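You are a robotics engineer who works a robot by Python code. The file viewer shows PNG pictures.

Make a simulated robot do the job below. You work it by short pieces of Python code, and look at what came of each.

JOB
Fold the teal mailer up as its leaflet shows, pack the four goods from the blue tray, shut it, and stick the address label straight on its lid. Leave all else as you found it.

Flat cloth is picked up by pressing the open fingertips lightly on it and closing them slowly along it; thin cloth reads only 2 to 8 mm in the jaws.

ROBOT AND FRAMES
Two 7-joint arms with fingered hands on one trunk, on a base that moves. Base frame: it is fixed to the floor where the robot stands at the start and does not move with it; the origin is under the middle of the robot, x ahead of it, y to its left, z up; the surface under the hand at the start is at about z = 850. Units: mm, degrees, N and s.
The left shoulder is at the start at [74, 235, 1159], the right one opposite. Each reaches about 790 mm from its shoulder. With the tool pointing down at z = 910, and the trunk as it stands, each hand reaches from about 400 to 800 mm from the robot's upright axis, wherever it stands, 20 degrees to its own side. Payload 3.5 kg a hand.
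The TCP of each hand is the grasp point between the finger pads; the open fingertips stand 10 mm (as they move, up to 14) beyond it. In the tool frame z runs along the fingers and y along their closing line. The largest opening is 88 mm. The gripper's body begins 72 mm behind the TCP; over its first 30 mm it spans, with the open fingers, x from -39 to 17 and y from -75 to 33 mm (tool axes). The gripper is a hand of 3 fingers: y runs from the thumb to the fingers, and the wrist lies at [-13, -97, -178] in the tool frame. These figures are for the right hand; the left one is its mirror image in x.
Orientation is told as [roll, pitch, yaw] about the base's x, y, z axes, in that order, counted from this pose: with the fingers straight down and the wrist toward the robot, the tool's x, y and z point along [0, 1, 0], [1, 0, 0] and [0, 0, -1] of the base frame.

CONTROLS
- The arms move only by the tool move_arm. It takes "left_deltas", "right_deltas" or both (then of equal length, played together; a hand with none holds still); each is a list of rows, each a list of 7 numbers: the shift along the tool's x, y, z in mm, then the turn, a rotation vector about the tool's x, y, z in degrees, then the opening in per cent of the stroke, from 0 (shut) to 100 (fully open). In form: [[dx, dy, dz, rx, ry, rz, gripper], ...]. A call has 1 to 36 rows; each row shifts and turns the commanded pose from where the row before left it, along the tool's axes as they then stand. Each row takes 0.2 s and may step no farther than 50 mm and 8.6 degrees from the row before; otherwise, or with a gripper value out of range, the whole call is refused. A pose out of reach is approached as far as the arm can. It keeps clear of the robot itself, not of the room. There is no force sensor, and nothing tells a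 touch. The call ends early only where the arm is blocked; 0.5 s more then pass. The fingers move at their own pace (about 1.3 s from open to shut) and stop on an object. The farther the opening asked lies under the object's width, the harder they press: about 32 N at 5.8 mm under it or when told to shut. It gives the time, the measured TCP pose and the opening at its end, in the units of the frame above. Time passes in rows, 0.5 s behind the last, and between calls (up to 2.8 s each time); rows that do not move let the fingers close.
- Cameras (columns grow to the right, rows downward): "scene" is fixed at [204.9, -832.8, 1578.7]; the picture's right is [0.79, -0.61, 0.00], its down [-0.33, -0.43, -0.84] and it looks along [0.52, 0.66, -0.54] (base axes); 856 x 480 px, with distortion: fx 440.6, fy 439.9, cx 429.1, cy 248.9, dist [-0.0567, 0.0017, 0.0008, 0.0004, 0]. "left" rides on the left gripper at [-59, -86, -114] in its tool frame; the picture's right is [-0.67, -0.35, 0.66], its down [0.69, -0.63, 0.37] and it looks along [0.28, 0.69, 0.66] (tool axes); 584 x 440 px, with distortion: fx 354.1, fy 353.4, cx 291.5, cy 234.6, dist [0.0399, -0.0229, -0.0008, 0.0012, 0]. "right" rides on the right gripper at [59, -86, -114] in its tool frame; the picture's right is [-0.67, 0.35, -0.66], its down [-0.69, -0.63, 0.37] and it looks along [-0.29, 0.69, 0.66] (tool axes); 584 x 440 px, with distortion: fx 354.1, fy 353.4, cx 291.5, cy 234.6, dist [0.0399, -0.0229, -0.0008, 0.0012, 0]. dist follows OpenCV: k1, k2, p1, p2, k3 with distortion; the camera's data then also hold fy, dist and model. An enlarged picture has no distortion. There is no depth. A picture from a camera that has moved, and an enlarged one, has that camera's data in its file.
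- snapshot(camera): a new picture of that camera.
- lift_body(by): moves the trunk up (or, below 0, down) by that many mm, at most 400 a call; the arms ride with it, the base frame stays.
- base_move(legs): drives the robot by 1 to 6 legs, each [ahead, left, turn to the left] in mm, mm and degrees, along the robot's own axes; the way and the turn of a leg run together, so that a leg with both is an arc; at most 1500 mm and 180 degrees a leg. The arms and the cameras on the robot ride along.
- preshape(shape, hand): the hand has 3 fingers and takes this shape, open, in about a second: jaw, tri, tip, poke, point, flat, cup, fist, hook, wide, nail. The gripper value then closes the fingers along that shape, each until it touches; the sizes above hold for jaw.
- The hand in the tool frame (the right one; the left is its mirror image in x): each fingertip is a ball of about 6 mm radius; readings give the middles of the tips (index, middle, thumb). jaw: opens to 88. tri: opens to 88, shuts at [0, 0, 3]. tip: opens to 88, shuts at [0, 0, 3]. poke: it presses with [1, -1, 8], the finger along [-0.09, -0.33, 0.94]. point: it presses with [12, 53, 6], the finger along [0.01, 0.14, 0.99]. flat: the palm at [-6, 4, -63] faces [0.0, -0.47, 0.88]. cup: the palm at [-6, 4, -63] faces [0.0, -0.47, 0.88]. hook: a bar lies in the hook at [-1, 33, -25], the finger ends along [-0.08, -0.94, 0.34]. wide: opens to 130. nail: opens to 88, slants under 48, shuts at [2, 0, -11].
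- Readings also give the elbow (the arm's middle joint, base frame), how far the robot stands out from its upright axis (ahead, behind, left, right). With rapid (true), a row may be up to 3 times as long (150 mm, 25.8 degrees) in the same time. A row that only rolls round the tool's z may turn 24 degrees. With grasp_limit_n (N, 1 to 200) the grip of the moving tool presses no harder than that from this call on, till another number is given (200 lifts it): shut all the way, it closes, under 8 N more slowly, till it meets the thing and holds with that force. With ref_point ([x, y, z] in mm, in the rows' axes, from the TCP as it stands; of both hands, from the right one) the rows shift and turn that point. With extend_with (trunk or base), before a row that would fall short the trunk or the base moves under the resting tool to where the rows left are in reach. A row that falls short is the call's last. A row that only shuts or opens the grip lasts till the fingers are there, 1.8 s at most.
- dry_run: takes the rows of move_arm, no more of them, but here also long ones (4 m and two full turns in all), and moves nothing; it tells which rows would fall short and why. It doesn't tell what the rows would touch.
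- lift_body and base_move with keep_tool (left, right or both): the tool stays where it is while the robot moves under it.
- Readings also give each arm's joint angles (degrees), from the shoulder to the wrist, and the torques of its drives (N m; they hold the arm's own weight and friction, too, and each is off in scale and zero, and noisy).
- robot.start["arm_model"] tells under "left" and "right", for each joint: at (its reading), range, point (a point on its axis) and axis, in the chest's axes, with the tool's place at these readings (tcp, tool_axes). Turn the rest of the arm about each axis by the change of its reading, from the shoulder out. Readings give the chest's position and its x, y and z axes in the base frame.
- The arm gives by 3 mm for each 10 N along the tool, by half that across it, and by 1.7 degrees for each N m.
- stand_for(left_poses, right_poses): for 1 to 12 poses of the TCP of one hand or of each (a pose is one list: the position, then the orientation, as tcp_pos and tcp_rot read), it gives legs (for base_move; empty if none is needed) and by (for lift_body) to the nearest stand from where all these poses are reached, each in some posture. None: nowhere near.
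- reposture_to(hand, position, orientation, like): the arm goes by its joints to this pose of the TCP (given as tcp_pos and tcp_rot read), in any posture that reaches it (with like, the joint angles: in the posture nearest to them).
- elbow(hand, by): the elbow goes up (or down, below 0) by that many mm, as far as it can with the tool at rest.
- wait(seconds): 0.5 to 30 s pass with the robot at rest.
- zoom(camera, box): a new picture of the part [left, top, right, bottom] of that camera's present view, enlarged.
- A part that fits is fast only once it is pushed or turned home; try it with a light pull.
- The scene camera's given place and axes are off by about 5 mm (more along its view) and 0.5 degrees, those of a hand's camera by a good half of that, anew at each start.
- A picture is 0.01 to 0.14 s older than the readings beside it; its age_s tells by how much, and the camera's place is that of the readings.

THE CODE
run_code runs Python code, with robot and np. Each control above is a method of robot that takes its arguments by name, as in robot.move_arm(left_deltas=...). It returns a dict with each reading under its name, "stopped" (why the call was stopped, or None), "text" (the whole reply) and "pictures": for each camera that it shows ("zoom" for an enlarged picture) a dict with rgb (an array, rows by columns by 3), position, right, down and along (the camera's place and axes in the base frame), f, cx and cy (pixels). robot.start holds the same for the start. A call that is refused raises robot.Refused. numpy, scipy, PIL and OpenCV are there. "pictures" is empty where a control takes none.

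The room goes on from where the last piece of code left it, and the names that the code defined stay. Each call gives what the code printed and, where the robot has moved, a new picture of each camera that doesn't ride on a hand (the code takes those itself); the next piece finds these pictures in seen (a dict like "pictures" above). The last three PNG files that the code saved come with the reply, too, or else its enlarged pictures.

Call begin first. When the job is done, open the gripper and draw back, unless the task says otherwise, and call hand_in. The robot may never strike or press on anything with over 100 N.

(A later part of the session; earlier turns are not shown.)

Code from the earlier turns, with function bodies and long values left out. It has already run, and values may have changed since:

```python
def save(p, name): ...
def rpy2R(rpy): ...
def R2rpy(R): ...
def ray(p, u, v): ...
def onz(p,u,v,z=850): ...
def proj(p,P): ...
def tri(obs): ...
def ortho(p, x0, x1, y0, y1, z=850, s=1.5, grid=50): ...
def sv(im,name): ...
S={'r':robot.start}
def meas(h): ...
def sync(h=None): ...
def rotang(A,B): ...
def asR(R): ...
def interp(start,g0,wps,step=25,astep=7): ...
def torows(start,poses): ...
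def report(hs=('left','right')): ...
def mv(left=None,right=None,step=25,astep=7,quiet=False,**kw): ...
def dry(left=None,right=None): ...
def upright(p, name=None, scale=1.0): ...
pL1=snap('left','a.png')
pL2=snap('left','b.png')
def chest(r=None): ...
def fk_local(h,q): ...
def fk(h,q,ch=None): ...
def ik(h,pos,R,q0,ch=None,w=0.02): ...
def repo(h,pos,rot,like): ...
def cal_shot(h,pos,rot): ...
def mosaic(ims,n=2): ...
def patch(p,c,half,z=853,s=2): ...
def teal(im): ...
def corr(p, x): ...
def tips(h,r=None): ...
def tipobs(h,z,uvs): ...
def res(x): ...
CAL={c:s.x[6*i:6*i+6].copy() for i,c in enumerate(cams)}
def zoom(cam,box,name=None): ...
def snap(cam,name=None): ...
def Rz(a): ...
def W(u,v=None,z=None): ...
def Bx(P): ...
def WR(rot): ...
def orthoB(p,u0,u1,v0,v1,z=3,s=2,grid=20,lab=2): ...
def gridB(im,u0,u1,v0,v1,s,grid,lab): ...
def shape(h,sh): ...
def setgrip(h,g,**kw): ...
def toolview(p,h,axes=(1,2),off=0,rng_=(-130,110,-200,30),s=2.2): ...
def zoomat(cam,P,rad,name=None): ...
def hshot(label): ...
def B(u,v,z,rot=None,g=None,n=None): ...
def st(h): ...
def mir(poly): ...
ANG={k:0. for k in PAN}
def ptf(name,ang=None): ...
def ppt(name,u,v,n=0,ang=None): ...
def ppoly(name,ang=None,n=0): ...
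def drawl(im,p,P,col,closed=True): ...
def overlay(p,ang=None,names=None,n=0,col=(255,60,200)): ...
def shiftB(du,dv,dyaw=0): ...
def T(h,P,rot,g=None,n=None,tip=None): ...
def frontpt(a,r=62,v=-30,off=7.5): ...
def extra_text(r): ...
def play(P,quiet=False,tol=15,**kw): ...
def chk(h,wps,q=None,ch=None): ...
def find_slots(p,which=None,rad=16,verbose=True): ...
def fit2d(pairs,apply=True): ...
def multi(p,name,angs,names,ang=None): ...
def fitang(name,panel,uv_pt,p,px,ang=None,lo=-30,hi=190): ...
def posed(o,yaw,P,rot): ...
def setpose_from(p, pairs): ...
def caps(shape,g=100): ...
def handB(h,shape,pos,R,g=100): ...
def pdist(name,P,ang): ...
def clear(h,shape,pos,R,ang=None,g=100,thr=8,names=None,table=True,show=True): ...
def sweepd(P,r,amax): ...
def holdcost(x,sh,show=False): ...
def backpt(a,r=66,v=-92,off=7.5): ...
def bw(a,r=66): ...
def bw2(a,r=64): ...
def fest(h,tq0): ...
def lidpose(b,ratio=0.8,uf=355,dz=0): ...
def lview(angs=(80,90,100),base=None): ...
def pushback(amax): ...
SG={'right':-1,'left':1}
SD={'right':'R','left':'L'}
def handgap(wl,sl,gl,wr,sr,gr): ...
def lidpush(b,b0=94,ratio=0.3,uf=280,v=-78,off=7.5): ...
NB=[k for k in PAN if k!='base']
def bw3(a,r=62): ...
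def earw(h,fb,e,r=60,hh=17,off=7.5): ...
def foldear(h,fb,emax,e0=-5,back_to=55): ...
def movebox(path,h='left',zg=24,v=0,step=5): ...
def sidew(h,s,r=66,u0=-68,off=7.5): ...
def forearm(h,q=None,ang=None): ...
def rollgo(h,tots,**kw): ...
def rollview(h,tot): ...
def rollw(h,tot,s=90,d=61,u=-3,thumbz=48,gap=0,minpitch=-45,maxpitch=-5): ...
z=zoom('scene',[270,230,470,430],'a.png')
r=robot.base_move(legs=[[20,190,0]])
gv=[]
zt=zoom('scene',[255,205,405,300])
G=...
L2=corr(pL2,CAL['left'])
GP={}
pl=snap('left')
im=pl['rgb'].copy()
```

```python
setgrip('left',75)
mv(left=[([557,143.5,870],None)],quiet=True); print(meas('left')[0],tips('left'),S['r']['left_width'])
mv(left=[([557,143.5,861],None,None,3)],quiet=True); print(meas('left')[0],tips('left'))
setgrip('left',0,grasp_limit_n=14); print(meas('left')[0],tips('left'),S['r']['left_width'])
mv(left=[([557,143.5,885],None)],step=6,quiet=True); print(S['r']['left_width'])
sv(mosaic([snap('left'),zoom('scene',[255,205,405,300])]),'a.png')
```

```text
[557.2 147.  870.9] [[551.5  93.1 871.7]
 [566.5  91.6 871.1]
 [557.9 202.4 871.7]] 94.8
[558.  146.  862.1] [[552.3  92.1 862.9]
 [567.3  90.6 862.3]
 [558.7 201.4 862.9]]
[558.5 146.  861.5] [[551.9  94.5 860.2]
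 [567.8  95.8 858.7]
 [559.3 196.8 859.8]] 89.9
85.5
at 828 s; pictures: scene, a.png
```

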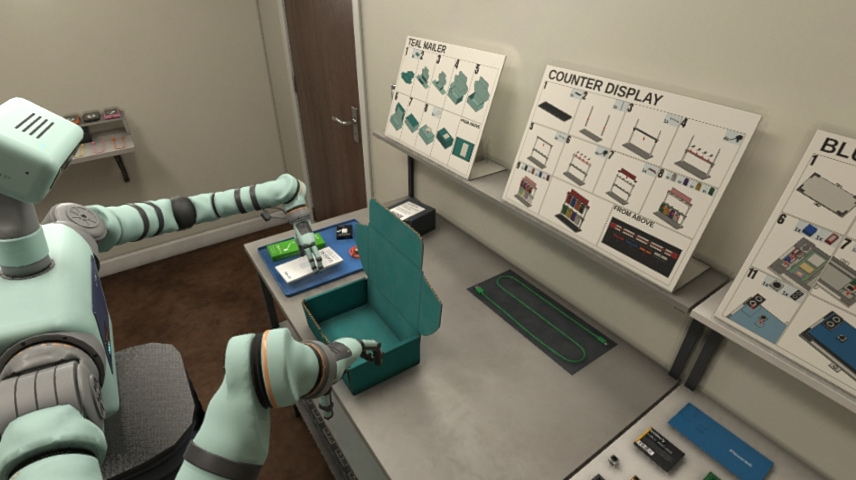

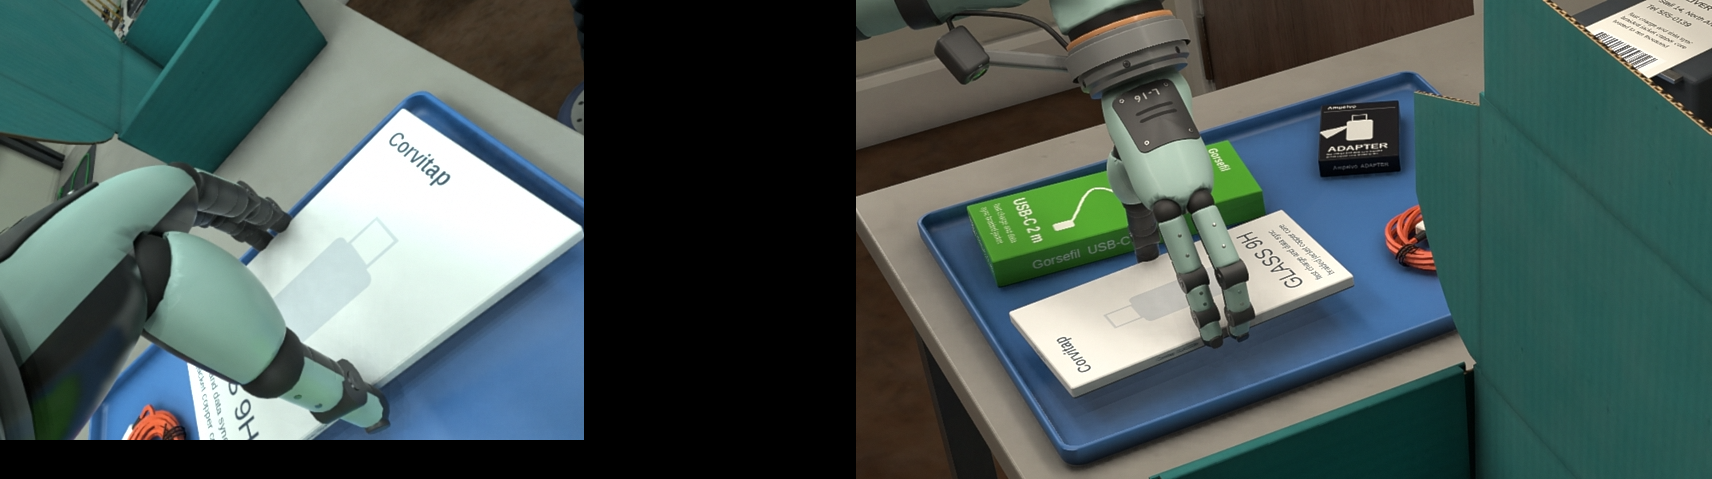

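```python
mv(left=[([550,140,975],[0,0,-90.5]),([515,110,985],[0,0,-4]),B(-5,0,135,[0,0,0]),B(2,0,100)],step=18,astep=5); print(S['r']['left_width'])
z=zoom('scene',[270,230,470,430]); sv(mosaic([overlay(snap('left'),names=['base','sL','sR']),overlay(z,names=['base'])]),'a.png')
```

```text
left pos [ 531.5 -176.5  952.4] rot [ 0.1  0.  -3.5] w 82.7 err [1.2 1.2 2.4] 0.2 deg J [  89.   19.  -66.   86.   79. -110.  116.]
82.7
at 840 s; pictures: scene, a.png
```

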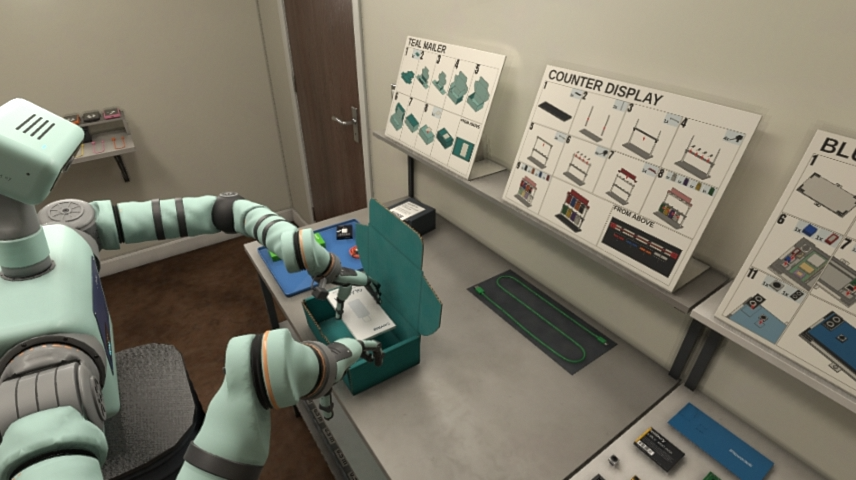

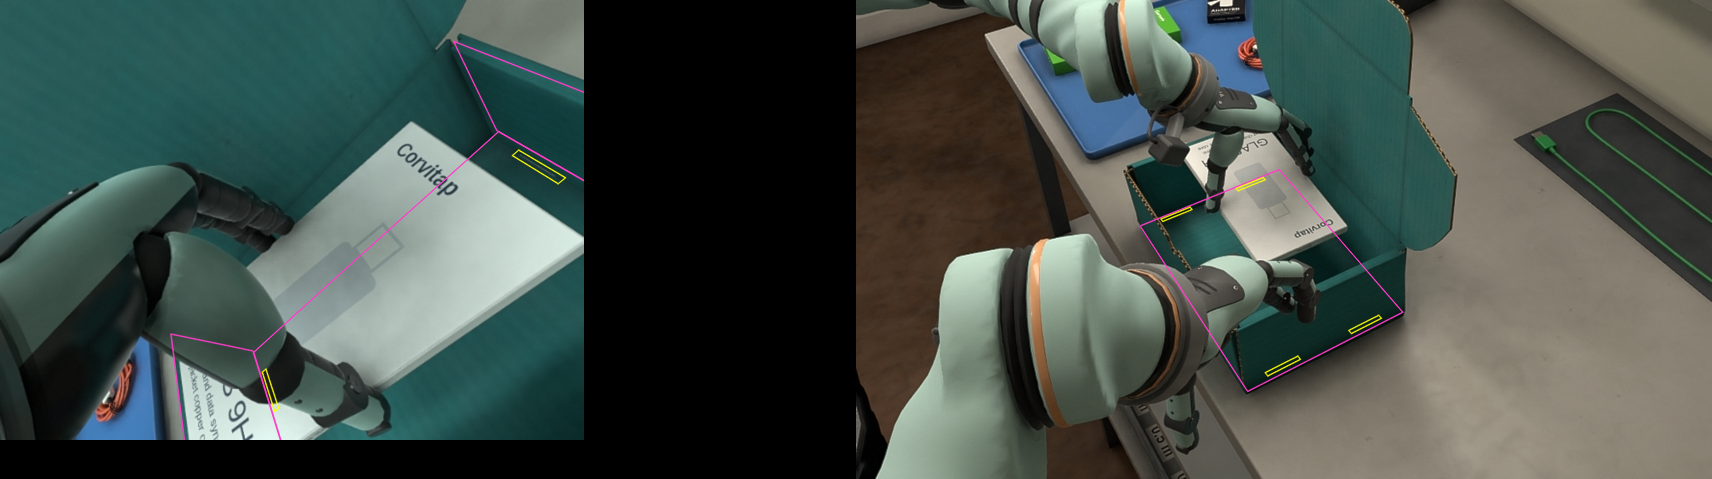

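```python
mv(left=[B(1,0,30),B(1,0,10.5,None,None,4)],step=15); setgrip('left',75)
mv(left=[B(1,0,125)],quiet=True); a=snap('left')
shape('left','jaw')
mv(left=[([510,110,985],[0,0,-20]),([574,274,950],[0,0,-98]),([574,273.5,895],None)],quiet=True); print(meas('left')[0],tips('left'),S['r']['left_width'])
pl=snap('left'); im=pl['rgb'].copy(); drawl(im,pl,[GP[k] for k in ('gr_nr','gr_nl','gr_fl','gr_fr')],(255,0,0)); sv(mosaic([a,im]),'a.png')
```

```text
left pos [ 530.3 -175.4  871. ] rot [-0.3 -0.1 -3.6] w 36.0 err [ 1.   2.2 10.5] 0.3 deg J [  81.   16.  -70.   82.   67. -100.  113.]
[575.1 276.6 895.1] [[563.9 228.6 893.5]
 [576.9 225.3 891.5]
 [581.8 326.6 894.2]] 88.1
at 855 s; pictures: scene, a.png
```

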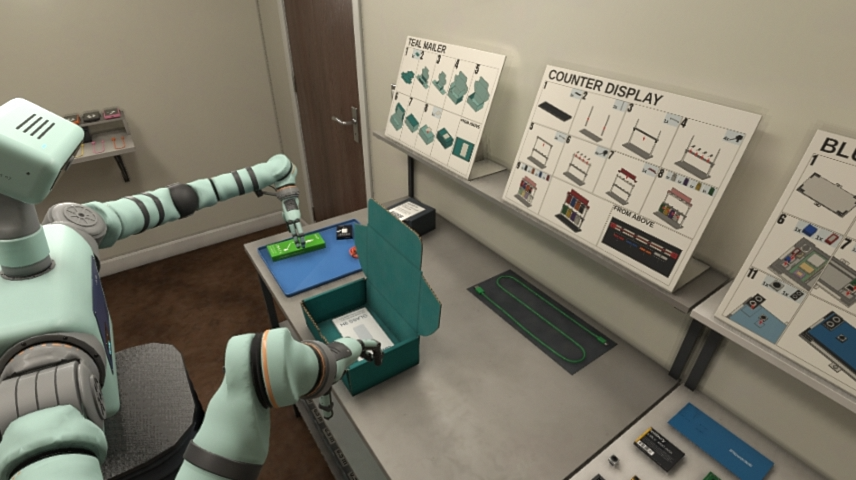

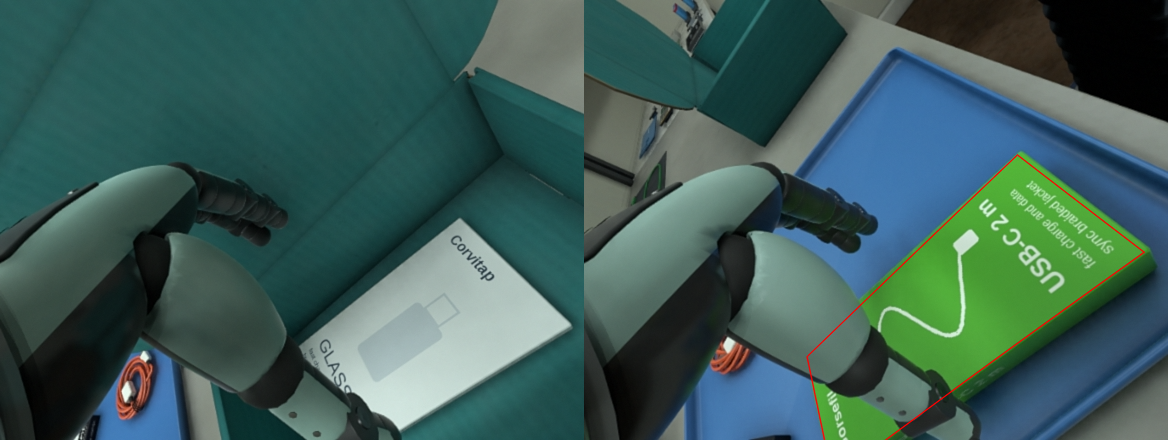

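```python
setgrip('left',87)
mv(left=[([572.5,272.5,880],None)],quiet=True); print(meas('left')[0],tips('left'),S['r']['left_width'])
mv(left=[([572.5,272.5,865.5],None,None,3)],quiet=True); print(meas('left')[0],tips('left'))
setgrip('left',0,grasp_limit_n=20); S['r']=robot.wait(seconds=0.5); print(meas('left')[0],tips('left'),S['r']['left_width'])
mv(left=[([572.5,272.5,890],None)],step=6,quiet=True); print(S['r']['left_width'],S['r']['left_fingertips'])
a=snap('left'); S['r']=robot.wait(seconds=2); print(S['r']['left_width'],S['r']['left_fingertips'])
sv(mosaic([a,snap('left'),zoom('scene',[255,205,355,300])['rgb'][:,150:734]],3),'a.png')
```

```text
[571.1 274.4 880.5] [[560.1 232.2 876.8]
 [574.3 229.6 877.7]
 [576.9 319.4 877.3]] 79.2
[572.5 274.4 866.4] [[561.5 232.2 862.7]
 [575.7 229.6 863.6]
 [578.3 319.4 863.2]]
[572.6 274.4 866.4] [[562.9 241.2 863.4]
 [576.3 238.2 863.2]
 [577.1 312.2 863.2]] 63.3
62.0 [[-5.2, 34.2, 3.0], [8.5, 35.4, 3.2], [0.2, -38.0, 2.8]]
62.0 [[-5.2, 34.2, 3.0], [8.5, 35.4, 3.2], [0.2, -38.0, 2.8]]
at 866 s; pictures: scene, a.png
```

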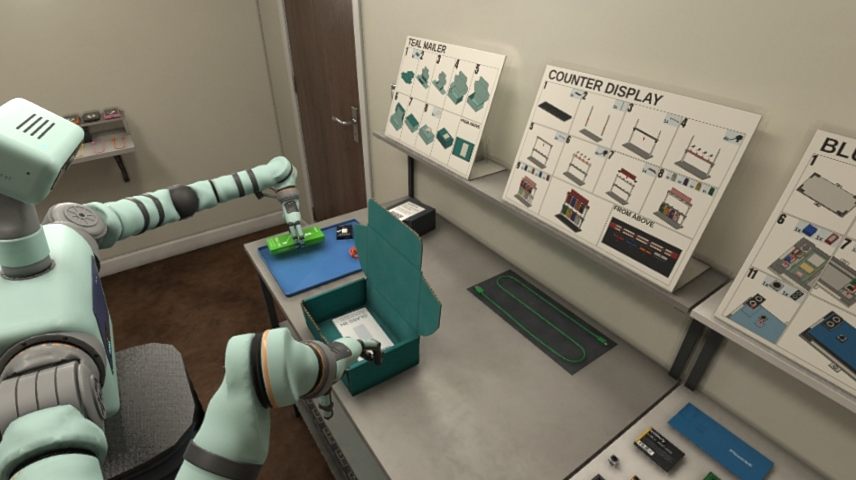

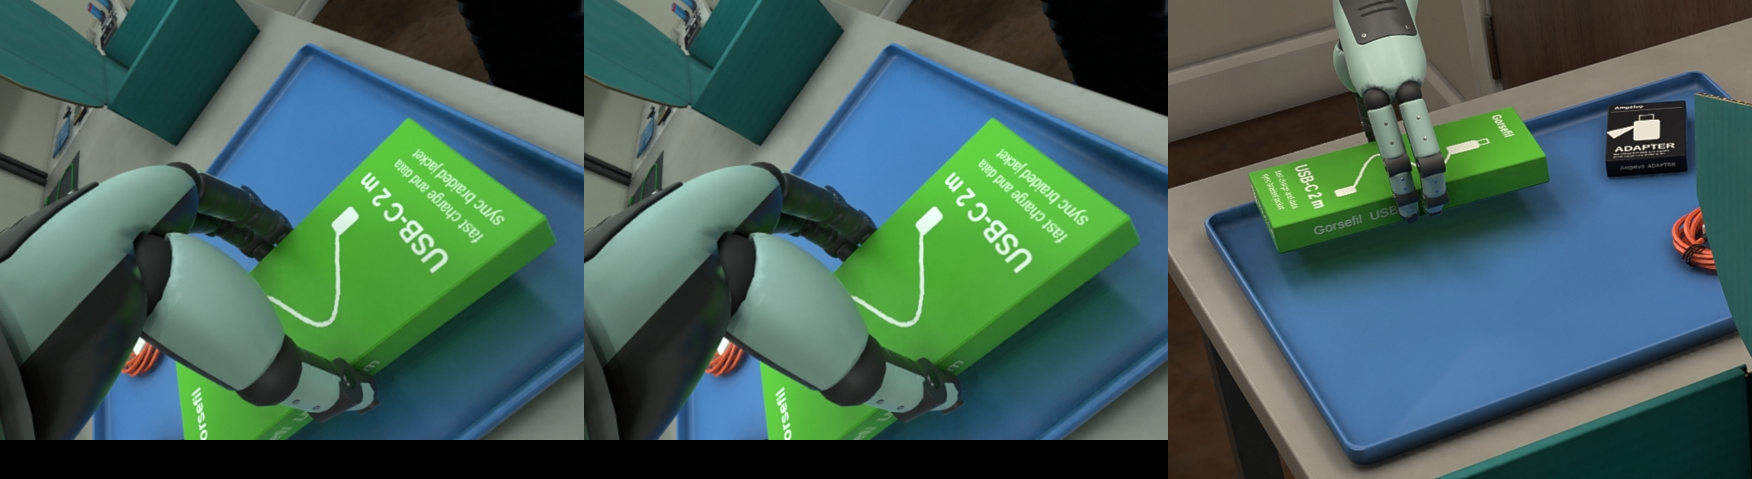

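```python
mv(right=[(np.array([330,-560,1060.]),rpy2R([0,-10,20]))],quiet=True)
z=zoom('scene',[290,250,450,410])
sv(mosaic([overlay(z,names=['base','sR','front']),orthoB(z,-90,90,-130,130,z=11,s=2.5)]),'a.png')
mv(left=[([560,265,980],[0,0,-98]),([505,110,990],[0,0,-4]),B(-5,0,140,[0,0,0]),B(2,0,110)],step=20,astep=6); print(S['r']['left_width'])
```

```text
left pos [ 530.4 -176.3  961.4] rot [-0.4 -0.1 -3.9] w 62.1 err [0.1 1.4 1.4] 0.5 deg J [  90.   20.  -66.   86.   81. -109.  116.]
62.1
at 880 s; pictures: scene, a.png
```

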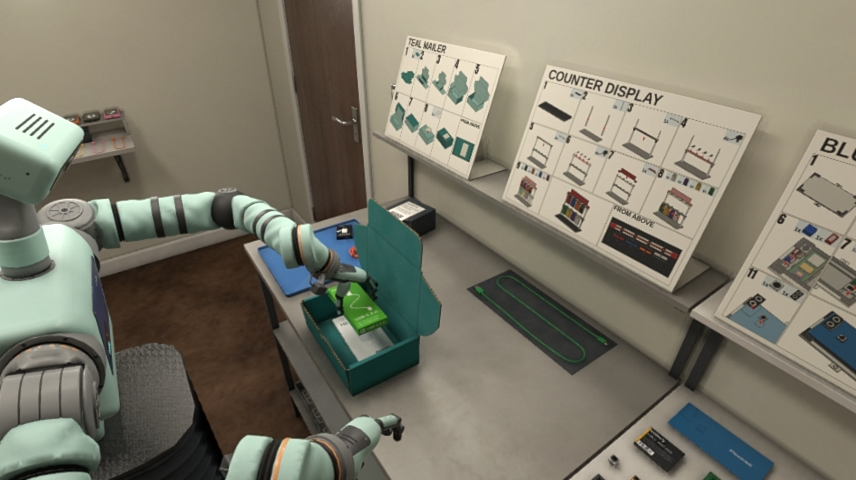

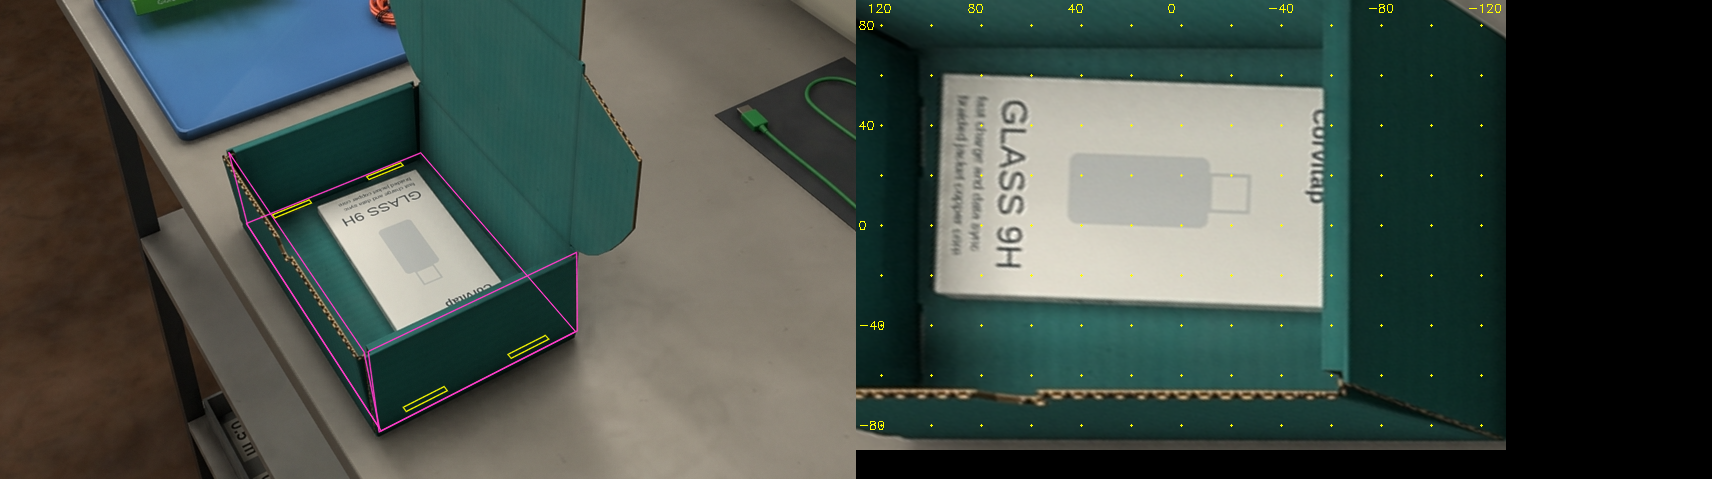

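```python
mv(left=[B(13,4,60),B(13,4,35)],step=15,quiet=True); print(S['r']['left_width'])
mv(left=[B(13,4,22.5)],step=4); setgrip('left',88)
mv(left=[B(11,4,125)],quiet=True); a=snap('left')
mv(left=[([510,110,990],[0,0,-15]),([620,200,960],[0,0,-25])],quiet=True)
wa=[([734.5,266.5,920],[0,0,-29.5]),([734.5,266.5,865],None)]
chk('left',wa); r=dry(left=wa); z=zoom('scene',[290,250,450,410]); sv(mosaic([a,z]),'a.png')
```

```text
62.1
left pos [ 541.9 -173.1  873.2] rot [-0.4 -0.1 -3.9] w 62.1 err [0.3 1.3 0.7] 0.5 deg J [ 82.  17. -71.  80.  67. -98. 111.]
   left [178. 456.  70.] err 4.9 J [ 81.  40. -36.  13. 103. -70. -27.] elbow [ 373.  249. 1121.] wrist [ 650.  323. 1097.] d 590
   left [178. 456.  15.] err 10.5 J [ 77.  38. -38.  11. 105. -63. -34.] elbow [ 371.  244. 1095.] wrist [ 643.  320. 1043.] d 590
left hand would fall short: row 1, 2 (row 1: the arm is stretched; short by 6.0 mm and 0.0 degrees; the last pose is in reach with the trunk moved by -150.0 mm; with extend_with the robot looks for a place from which the rows are in reach)
left fingertips at the last pose, as now bent (base frame): [[772.0, 241.0, 862.0], [778.0, 254.0, 861.0], [696.0, 290.0, 862.0]]
at 893 s; pictures: scene, a.png
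```

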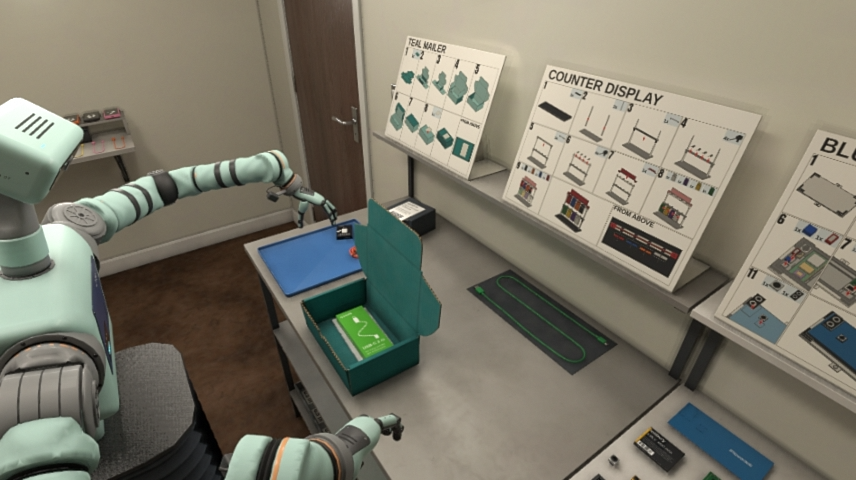

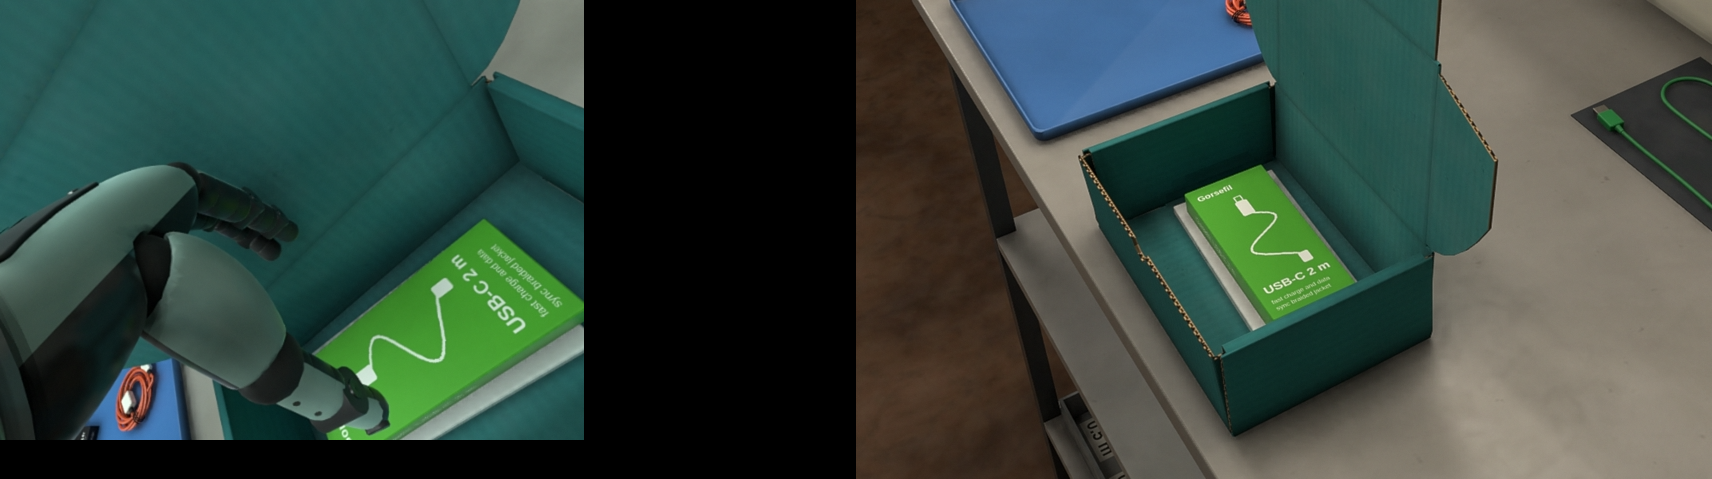

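```python
r=robot.base_move(legs=[[50,0,0]],keep_tool='right'); S['r']=r; sync(); print(r['robot x, y, heading'],r['stopped'])
setgrip('left',75)
mv(left=[([734,265.5,925],[0,0,-29.5]),([734,265.5,890],None)],quiet=True); print(meas('left')[0],tips('left'),S['r']['left_width'])
pl=snap('left'); im=pl['rgb'].copy(); drawl(im,pl,[[772,285,868],[738,225,868],[698,248,868],[730,308,868]],(255,0,0)); sv(im,'a.png')
```

```text
[46.6, -70.2, -3.7] None
[734.2 266.5 890.8] [[765.1 242.7 887.6]
 [773.3 255.  888.2]
 [698.9 286.6 888.7]] 65.4
at 901 s; pictures: scene, a.png
```

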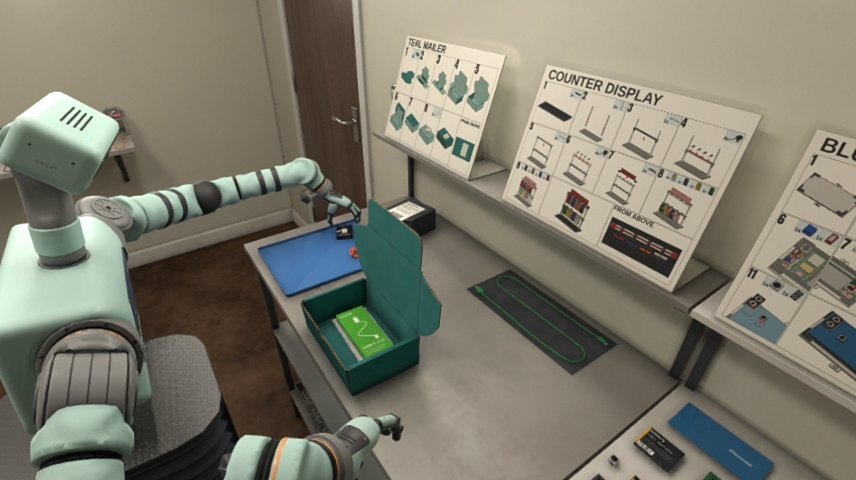

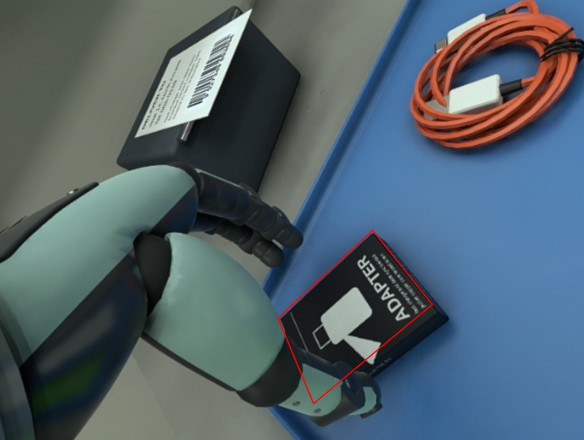

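```python
lab0=pl
mv(left=[([733.5,265.5,864.5],None,None,4)],quiet=True); print(meas('left')[0])
setgrip('left',0,grasp_limit_n=15); S['r']=robot.wait(seconds=0.5); print(S['r']['left_width'],tips('left'))
zg=meas('left')[0][2]-854
mv(left=[([733.5,265.5,890],None)],step=8,quiet=True); print(S['r']['left_width'])
assert S['r']['left_width']>40
mv(left=[([690,250,970],[0,0,-25]),([520,110,985],[0,0,-4]),B(-5,-20,135,[0,0,0]),B(13,-40,100),B(13,-40,55)],step=20,astep=6); print(S['r']['left_width'])
assert S['r']['left_width']>40
mv(left=[B(13,-40,28.5+zg-0.5)],step=4); setgrip('left',72)
mv(left=[B(11,-40,125)],quiet=True); a=snap('left')
mv(left=[([515,110,990],[0,0,-10]),([680,150,970],[0,0,-10])],quiet=True); pl=snap('left')
sv(mosaic([a,pl]),'a.png')
```

```text
[733.2 265.6 865.9]
42.7 [[754.8 247.6 862.2]
 [761.8 259.1 862.7]
 [707.  279.8 863.9]]
42.6
left pos [ 538.  -216.9  903.7] rot [-0.2  0.  -3.9] w 42.7 err [-0.8  1.4 -1.3] 0.3 deg J [  88.   13.  -73.   85.   75. -108.  124.]
42.7
left pos [ 536.1 -217.3  889.1] rot [-0.3  0.  -3.9] w 42.5 err [-2.7  1.  -0.3] 0.4 deg J [  86.   12.  -74.   84.   73. -106.  124.]
at 926 s; pictures: scene, a.png
```

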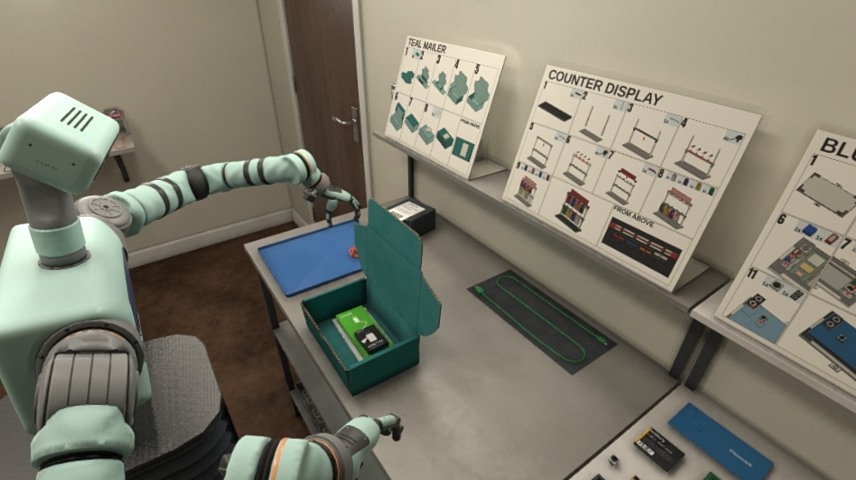

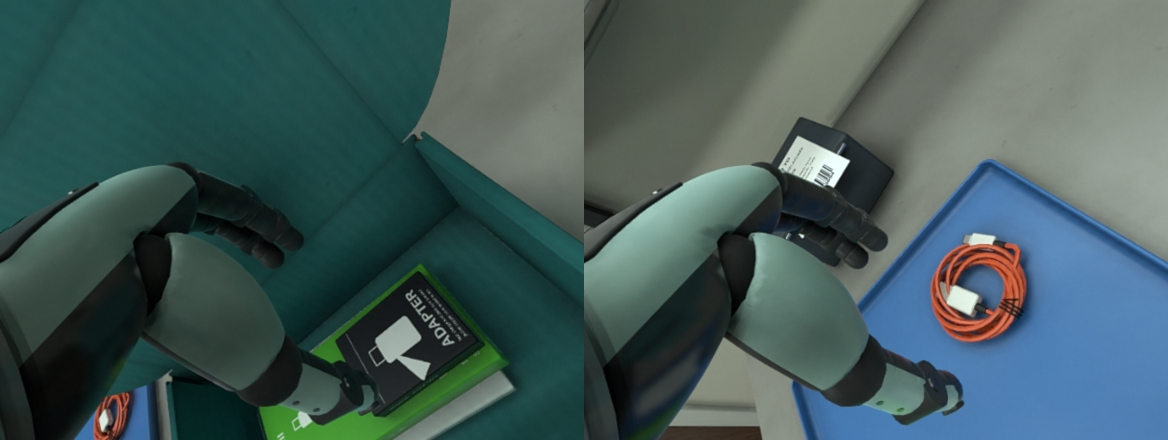

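```python
lab1=pl
setgrip('left',96)
mv(left=[([718,137,920],[0,0,3]),([718,137,885],None)],quiet=True); print(meas('left')[0],tips('left'),S['r']['left_width']); a=snap('left'); lab2=a
mv(left=[([718,137,862.5],None,None,5)],quiet=True); print(meas('left')[0])
setgrip('left',0,grasp_limit_n=12); S['r']=robot.wait(seconds=0.5); print(S['r']['left_width'],tips('left'))
zg=meas('left')[0][2]-854
mv(left=[([718,137,885],None)],step=6,quiet=True); print(S['r']['left_width']); b=snap('left')
S['r']=robot.wait(seconds=2); print(S['r']['left_width'])
sv(mosaic([a,b,snap('left')],3),'a.png')
```

```text
[716.3 138.9 884.8] [[763.6 136.4 880.1]
 [763.6 149.9 881.3]
 [668.3 136.7 882.6]] 84.6
[716.5 139.1 863.9]
70.9 [[757.2 135.8 859.7]
 [754.1 149.6 862.1]
 [678.3 136.6 861.5]]
72.3
71.1
at 937 s; pictures: scene, a.png
```

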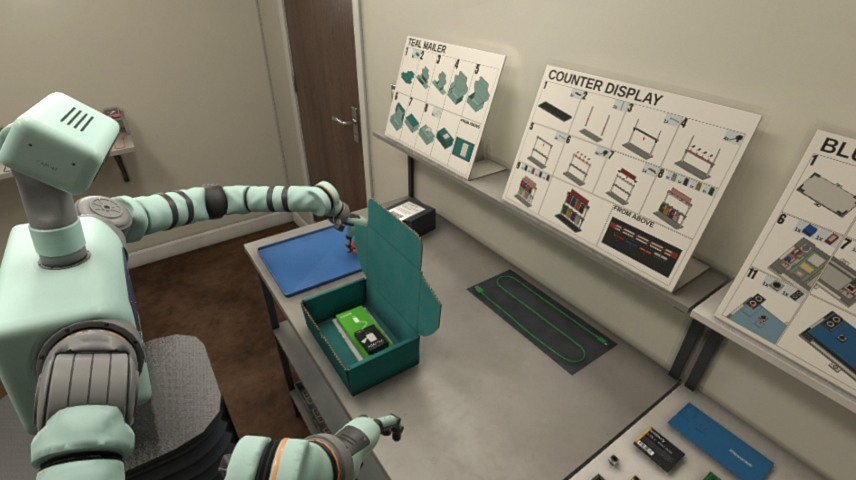

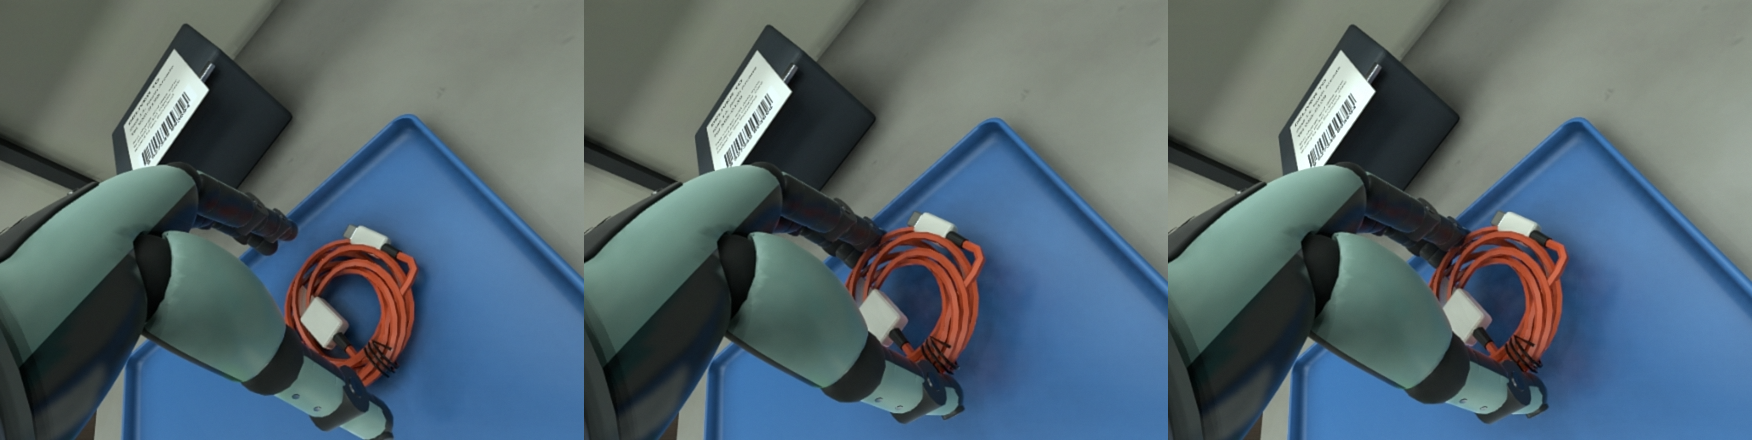

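```python
mv(left=[([690,150,965],[0,0,0]),([520,130,985],[0,0,-4]),B(-5,45,135,[0,0,0]),B(10,44,100),B(10,44,55)],step=18,astep=6); print(S['r']['left_width'])
assert S['r']['left_width']>60
mv(left=[B(10,44,28.5+zg-0.5)],step=4); setgrip('left',92)
mv(left=[B(6,44,130)],quiet=True); mv(left=[B(-70,150,200,[0,-5,-35])],quiet=True); a=snap('left')
z=zoom('scene',[290,250,450,410]); sv(mosaic([a,z]),'a.png')
```

```text
left pos [ 539.4 -133.5  906.3] rot [ 0.2 -0.1 -4. ] w 72.6 err [-1.7  0.8  1.3] 0.4 deg J [  81.   27.  -70.  102.   76. -112.  124.]
72.6
left pos [ 540.5 -132.   889.2] rot [ 0.1 -0.4 -4. ] w 72.6 err [-0.6  2.3  1. ] 0.5 deg J [  80.   26.  -71.  101.   73. -110.  124.]
at 953 s; pictures: scene, a.png
```

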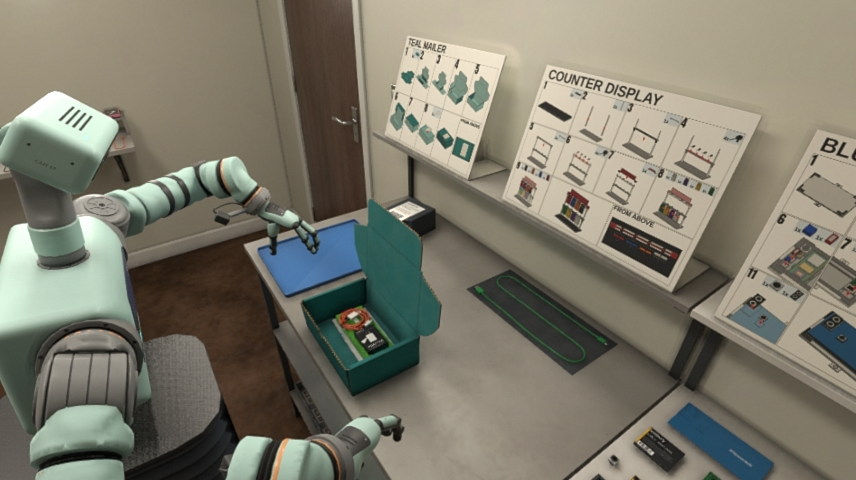

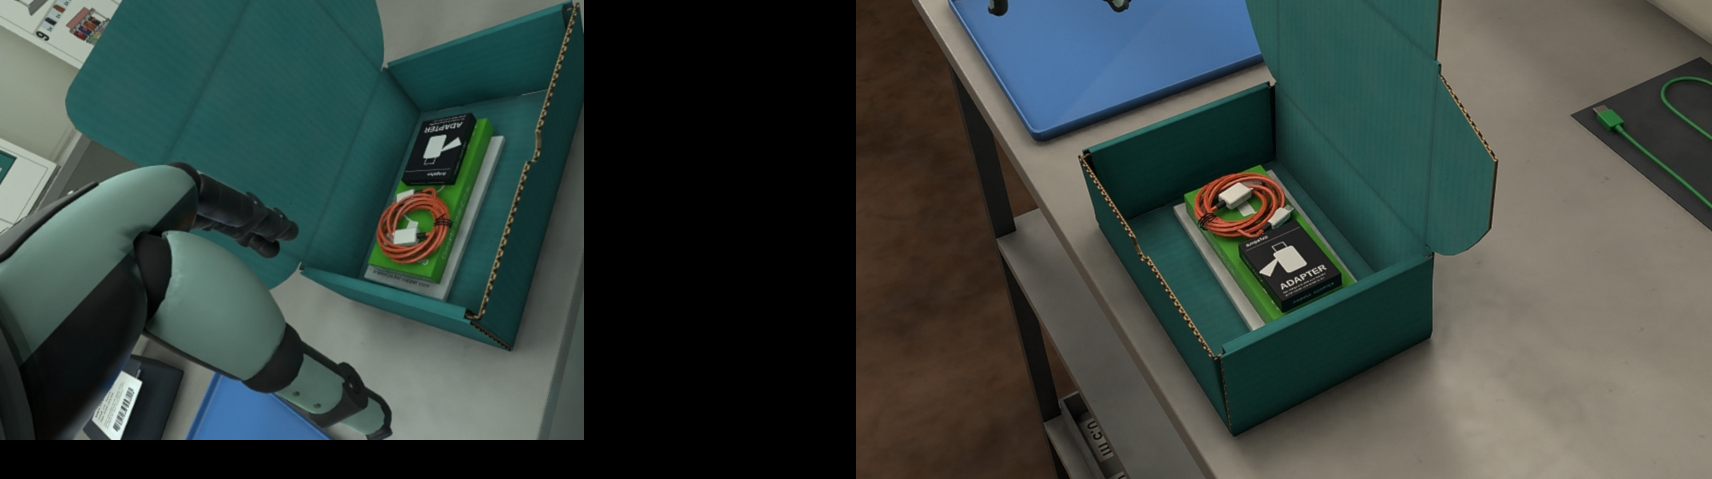

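```python
setpose_from(z,[((-80.5,-124,0),(1234-856,436)),((80.5,-124,0),(1431-856,337))])
mv(left=[(np.array([440,120,1090.]),rpy2R([0,-5,-35]))],right=[(np.array([400,-480,1080.]),rpy2R([0,-10,35]))],quiet=True)
r=robot.base_move(legs=[[25,-72,0]]); S['r']=r; sync(); print(r['robot x, y, heading'],r['stopped'])
shape('right','point'); setgrip('left',100,grasp_limit_n=200)
def wingw(h,e,r=42,hh=41,off=7.5,lid=0):
    sg=SG[h]; name='w'+SD[h]; a=dict(ANG,**{name:e,'lid':ANG['lid']+lid})
    P=ppt(name,157.5+hh,sg*(112+r),-off,a)
    return T(h,P,[0,-24,-sg*np.interp(e,[0,140],[108,58])]),a
hold=B(-50,20,10,[0,0,-88]); clear('left','jaw',hold[0],hold[1],thr=15,table=False,names=NB); chk('left',[hold])
for e in (-20,0,30,60,90,120,145):
    w,a=wingw('right',e); print(e,handgap(hold,'jaw',100,w,'point',0),end=''); clear('right','point',w[0],w[1],a,thr=8)
chk('right',[wingw('right',e)[0] for e in (-20,60,145)])
z=zoom('scene',[280,180,500,420]); sv(mosaic([overlay(z,names=['base','front','back','lid','wR','wL','tuck']),overlay(snap('left'),names=['base','front','back','lid','sL','sR'])]),'a.png')
```

```text
shift [-1.6 -1.3] turn -0.53 res 1.1 -> [ 526.6 -178.7  850. ] -4.17
[63.5, -142.1, -4.1] None
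    th0-front 12 | th1-front 12
   left [-50.  20.  10.] err 0.1 J [ 51.  34. -43. 109.  96. -88.   4.] elbow [375. 191. 962.] wrist [ 494.  -59. 1038.] d 388
-20 (185, 'mid1', 'idx3')    idx2-wR -0 | idx3-wR -0 | idx1-wR 1 | th3-wR 7
0 (179, 'mid1', 'idx3')    idx3-wR 0 | idx2-wR 3
30 (164, 'mid1', 'idx3')    idx3-wR 0 | idx2-wR 5
60 (145, 'mid1', 'idx3')    idx3-wR 0 | idx2-wR 7
90 (127, 'mid1', 'idx3')    idx3-wR 0
120 (114, 'mid1', 'idx3')    idx3-wR -0
145 (111, 'mid1', 'idx3')    idx3-wR 0 | idx2-wR 7
   right [ 133. -191.   98.] err 5.0 J [  82.   26.   19.   14.  120. -150.  -43.] elbow [ 413. -459. 1103.] wrist [ 689. -531. 1073.] d 590
   right [  61. -189.  101.] err 0.1 J [  46.   23.   14.   83.  131. -135.   -9.] elbow [ 317. -490.  937.] wrist [ 565. -532. 1074.] d 477
   right [  39. -129.  101.] err 0.1 J [  35.    4.   16.  114.   93. -121.    4.] elbow [ 267. -405.  876.] wrist [ 472. -448. 1074.] d 369
at 962 s; pictures: scene, a.png
```

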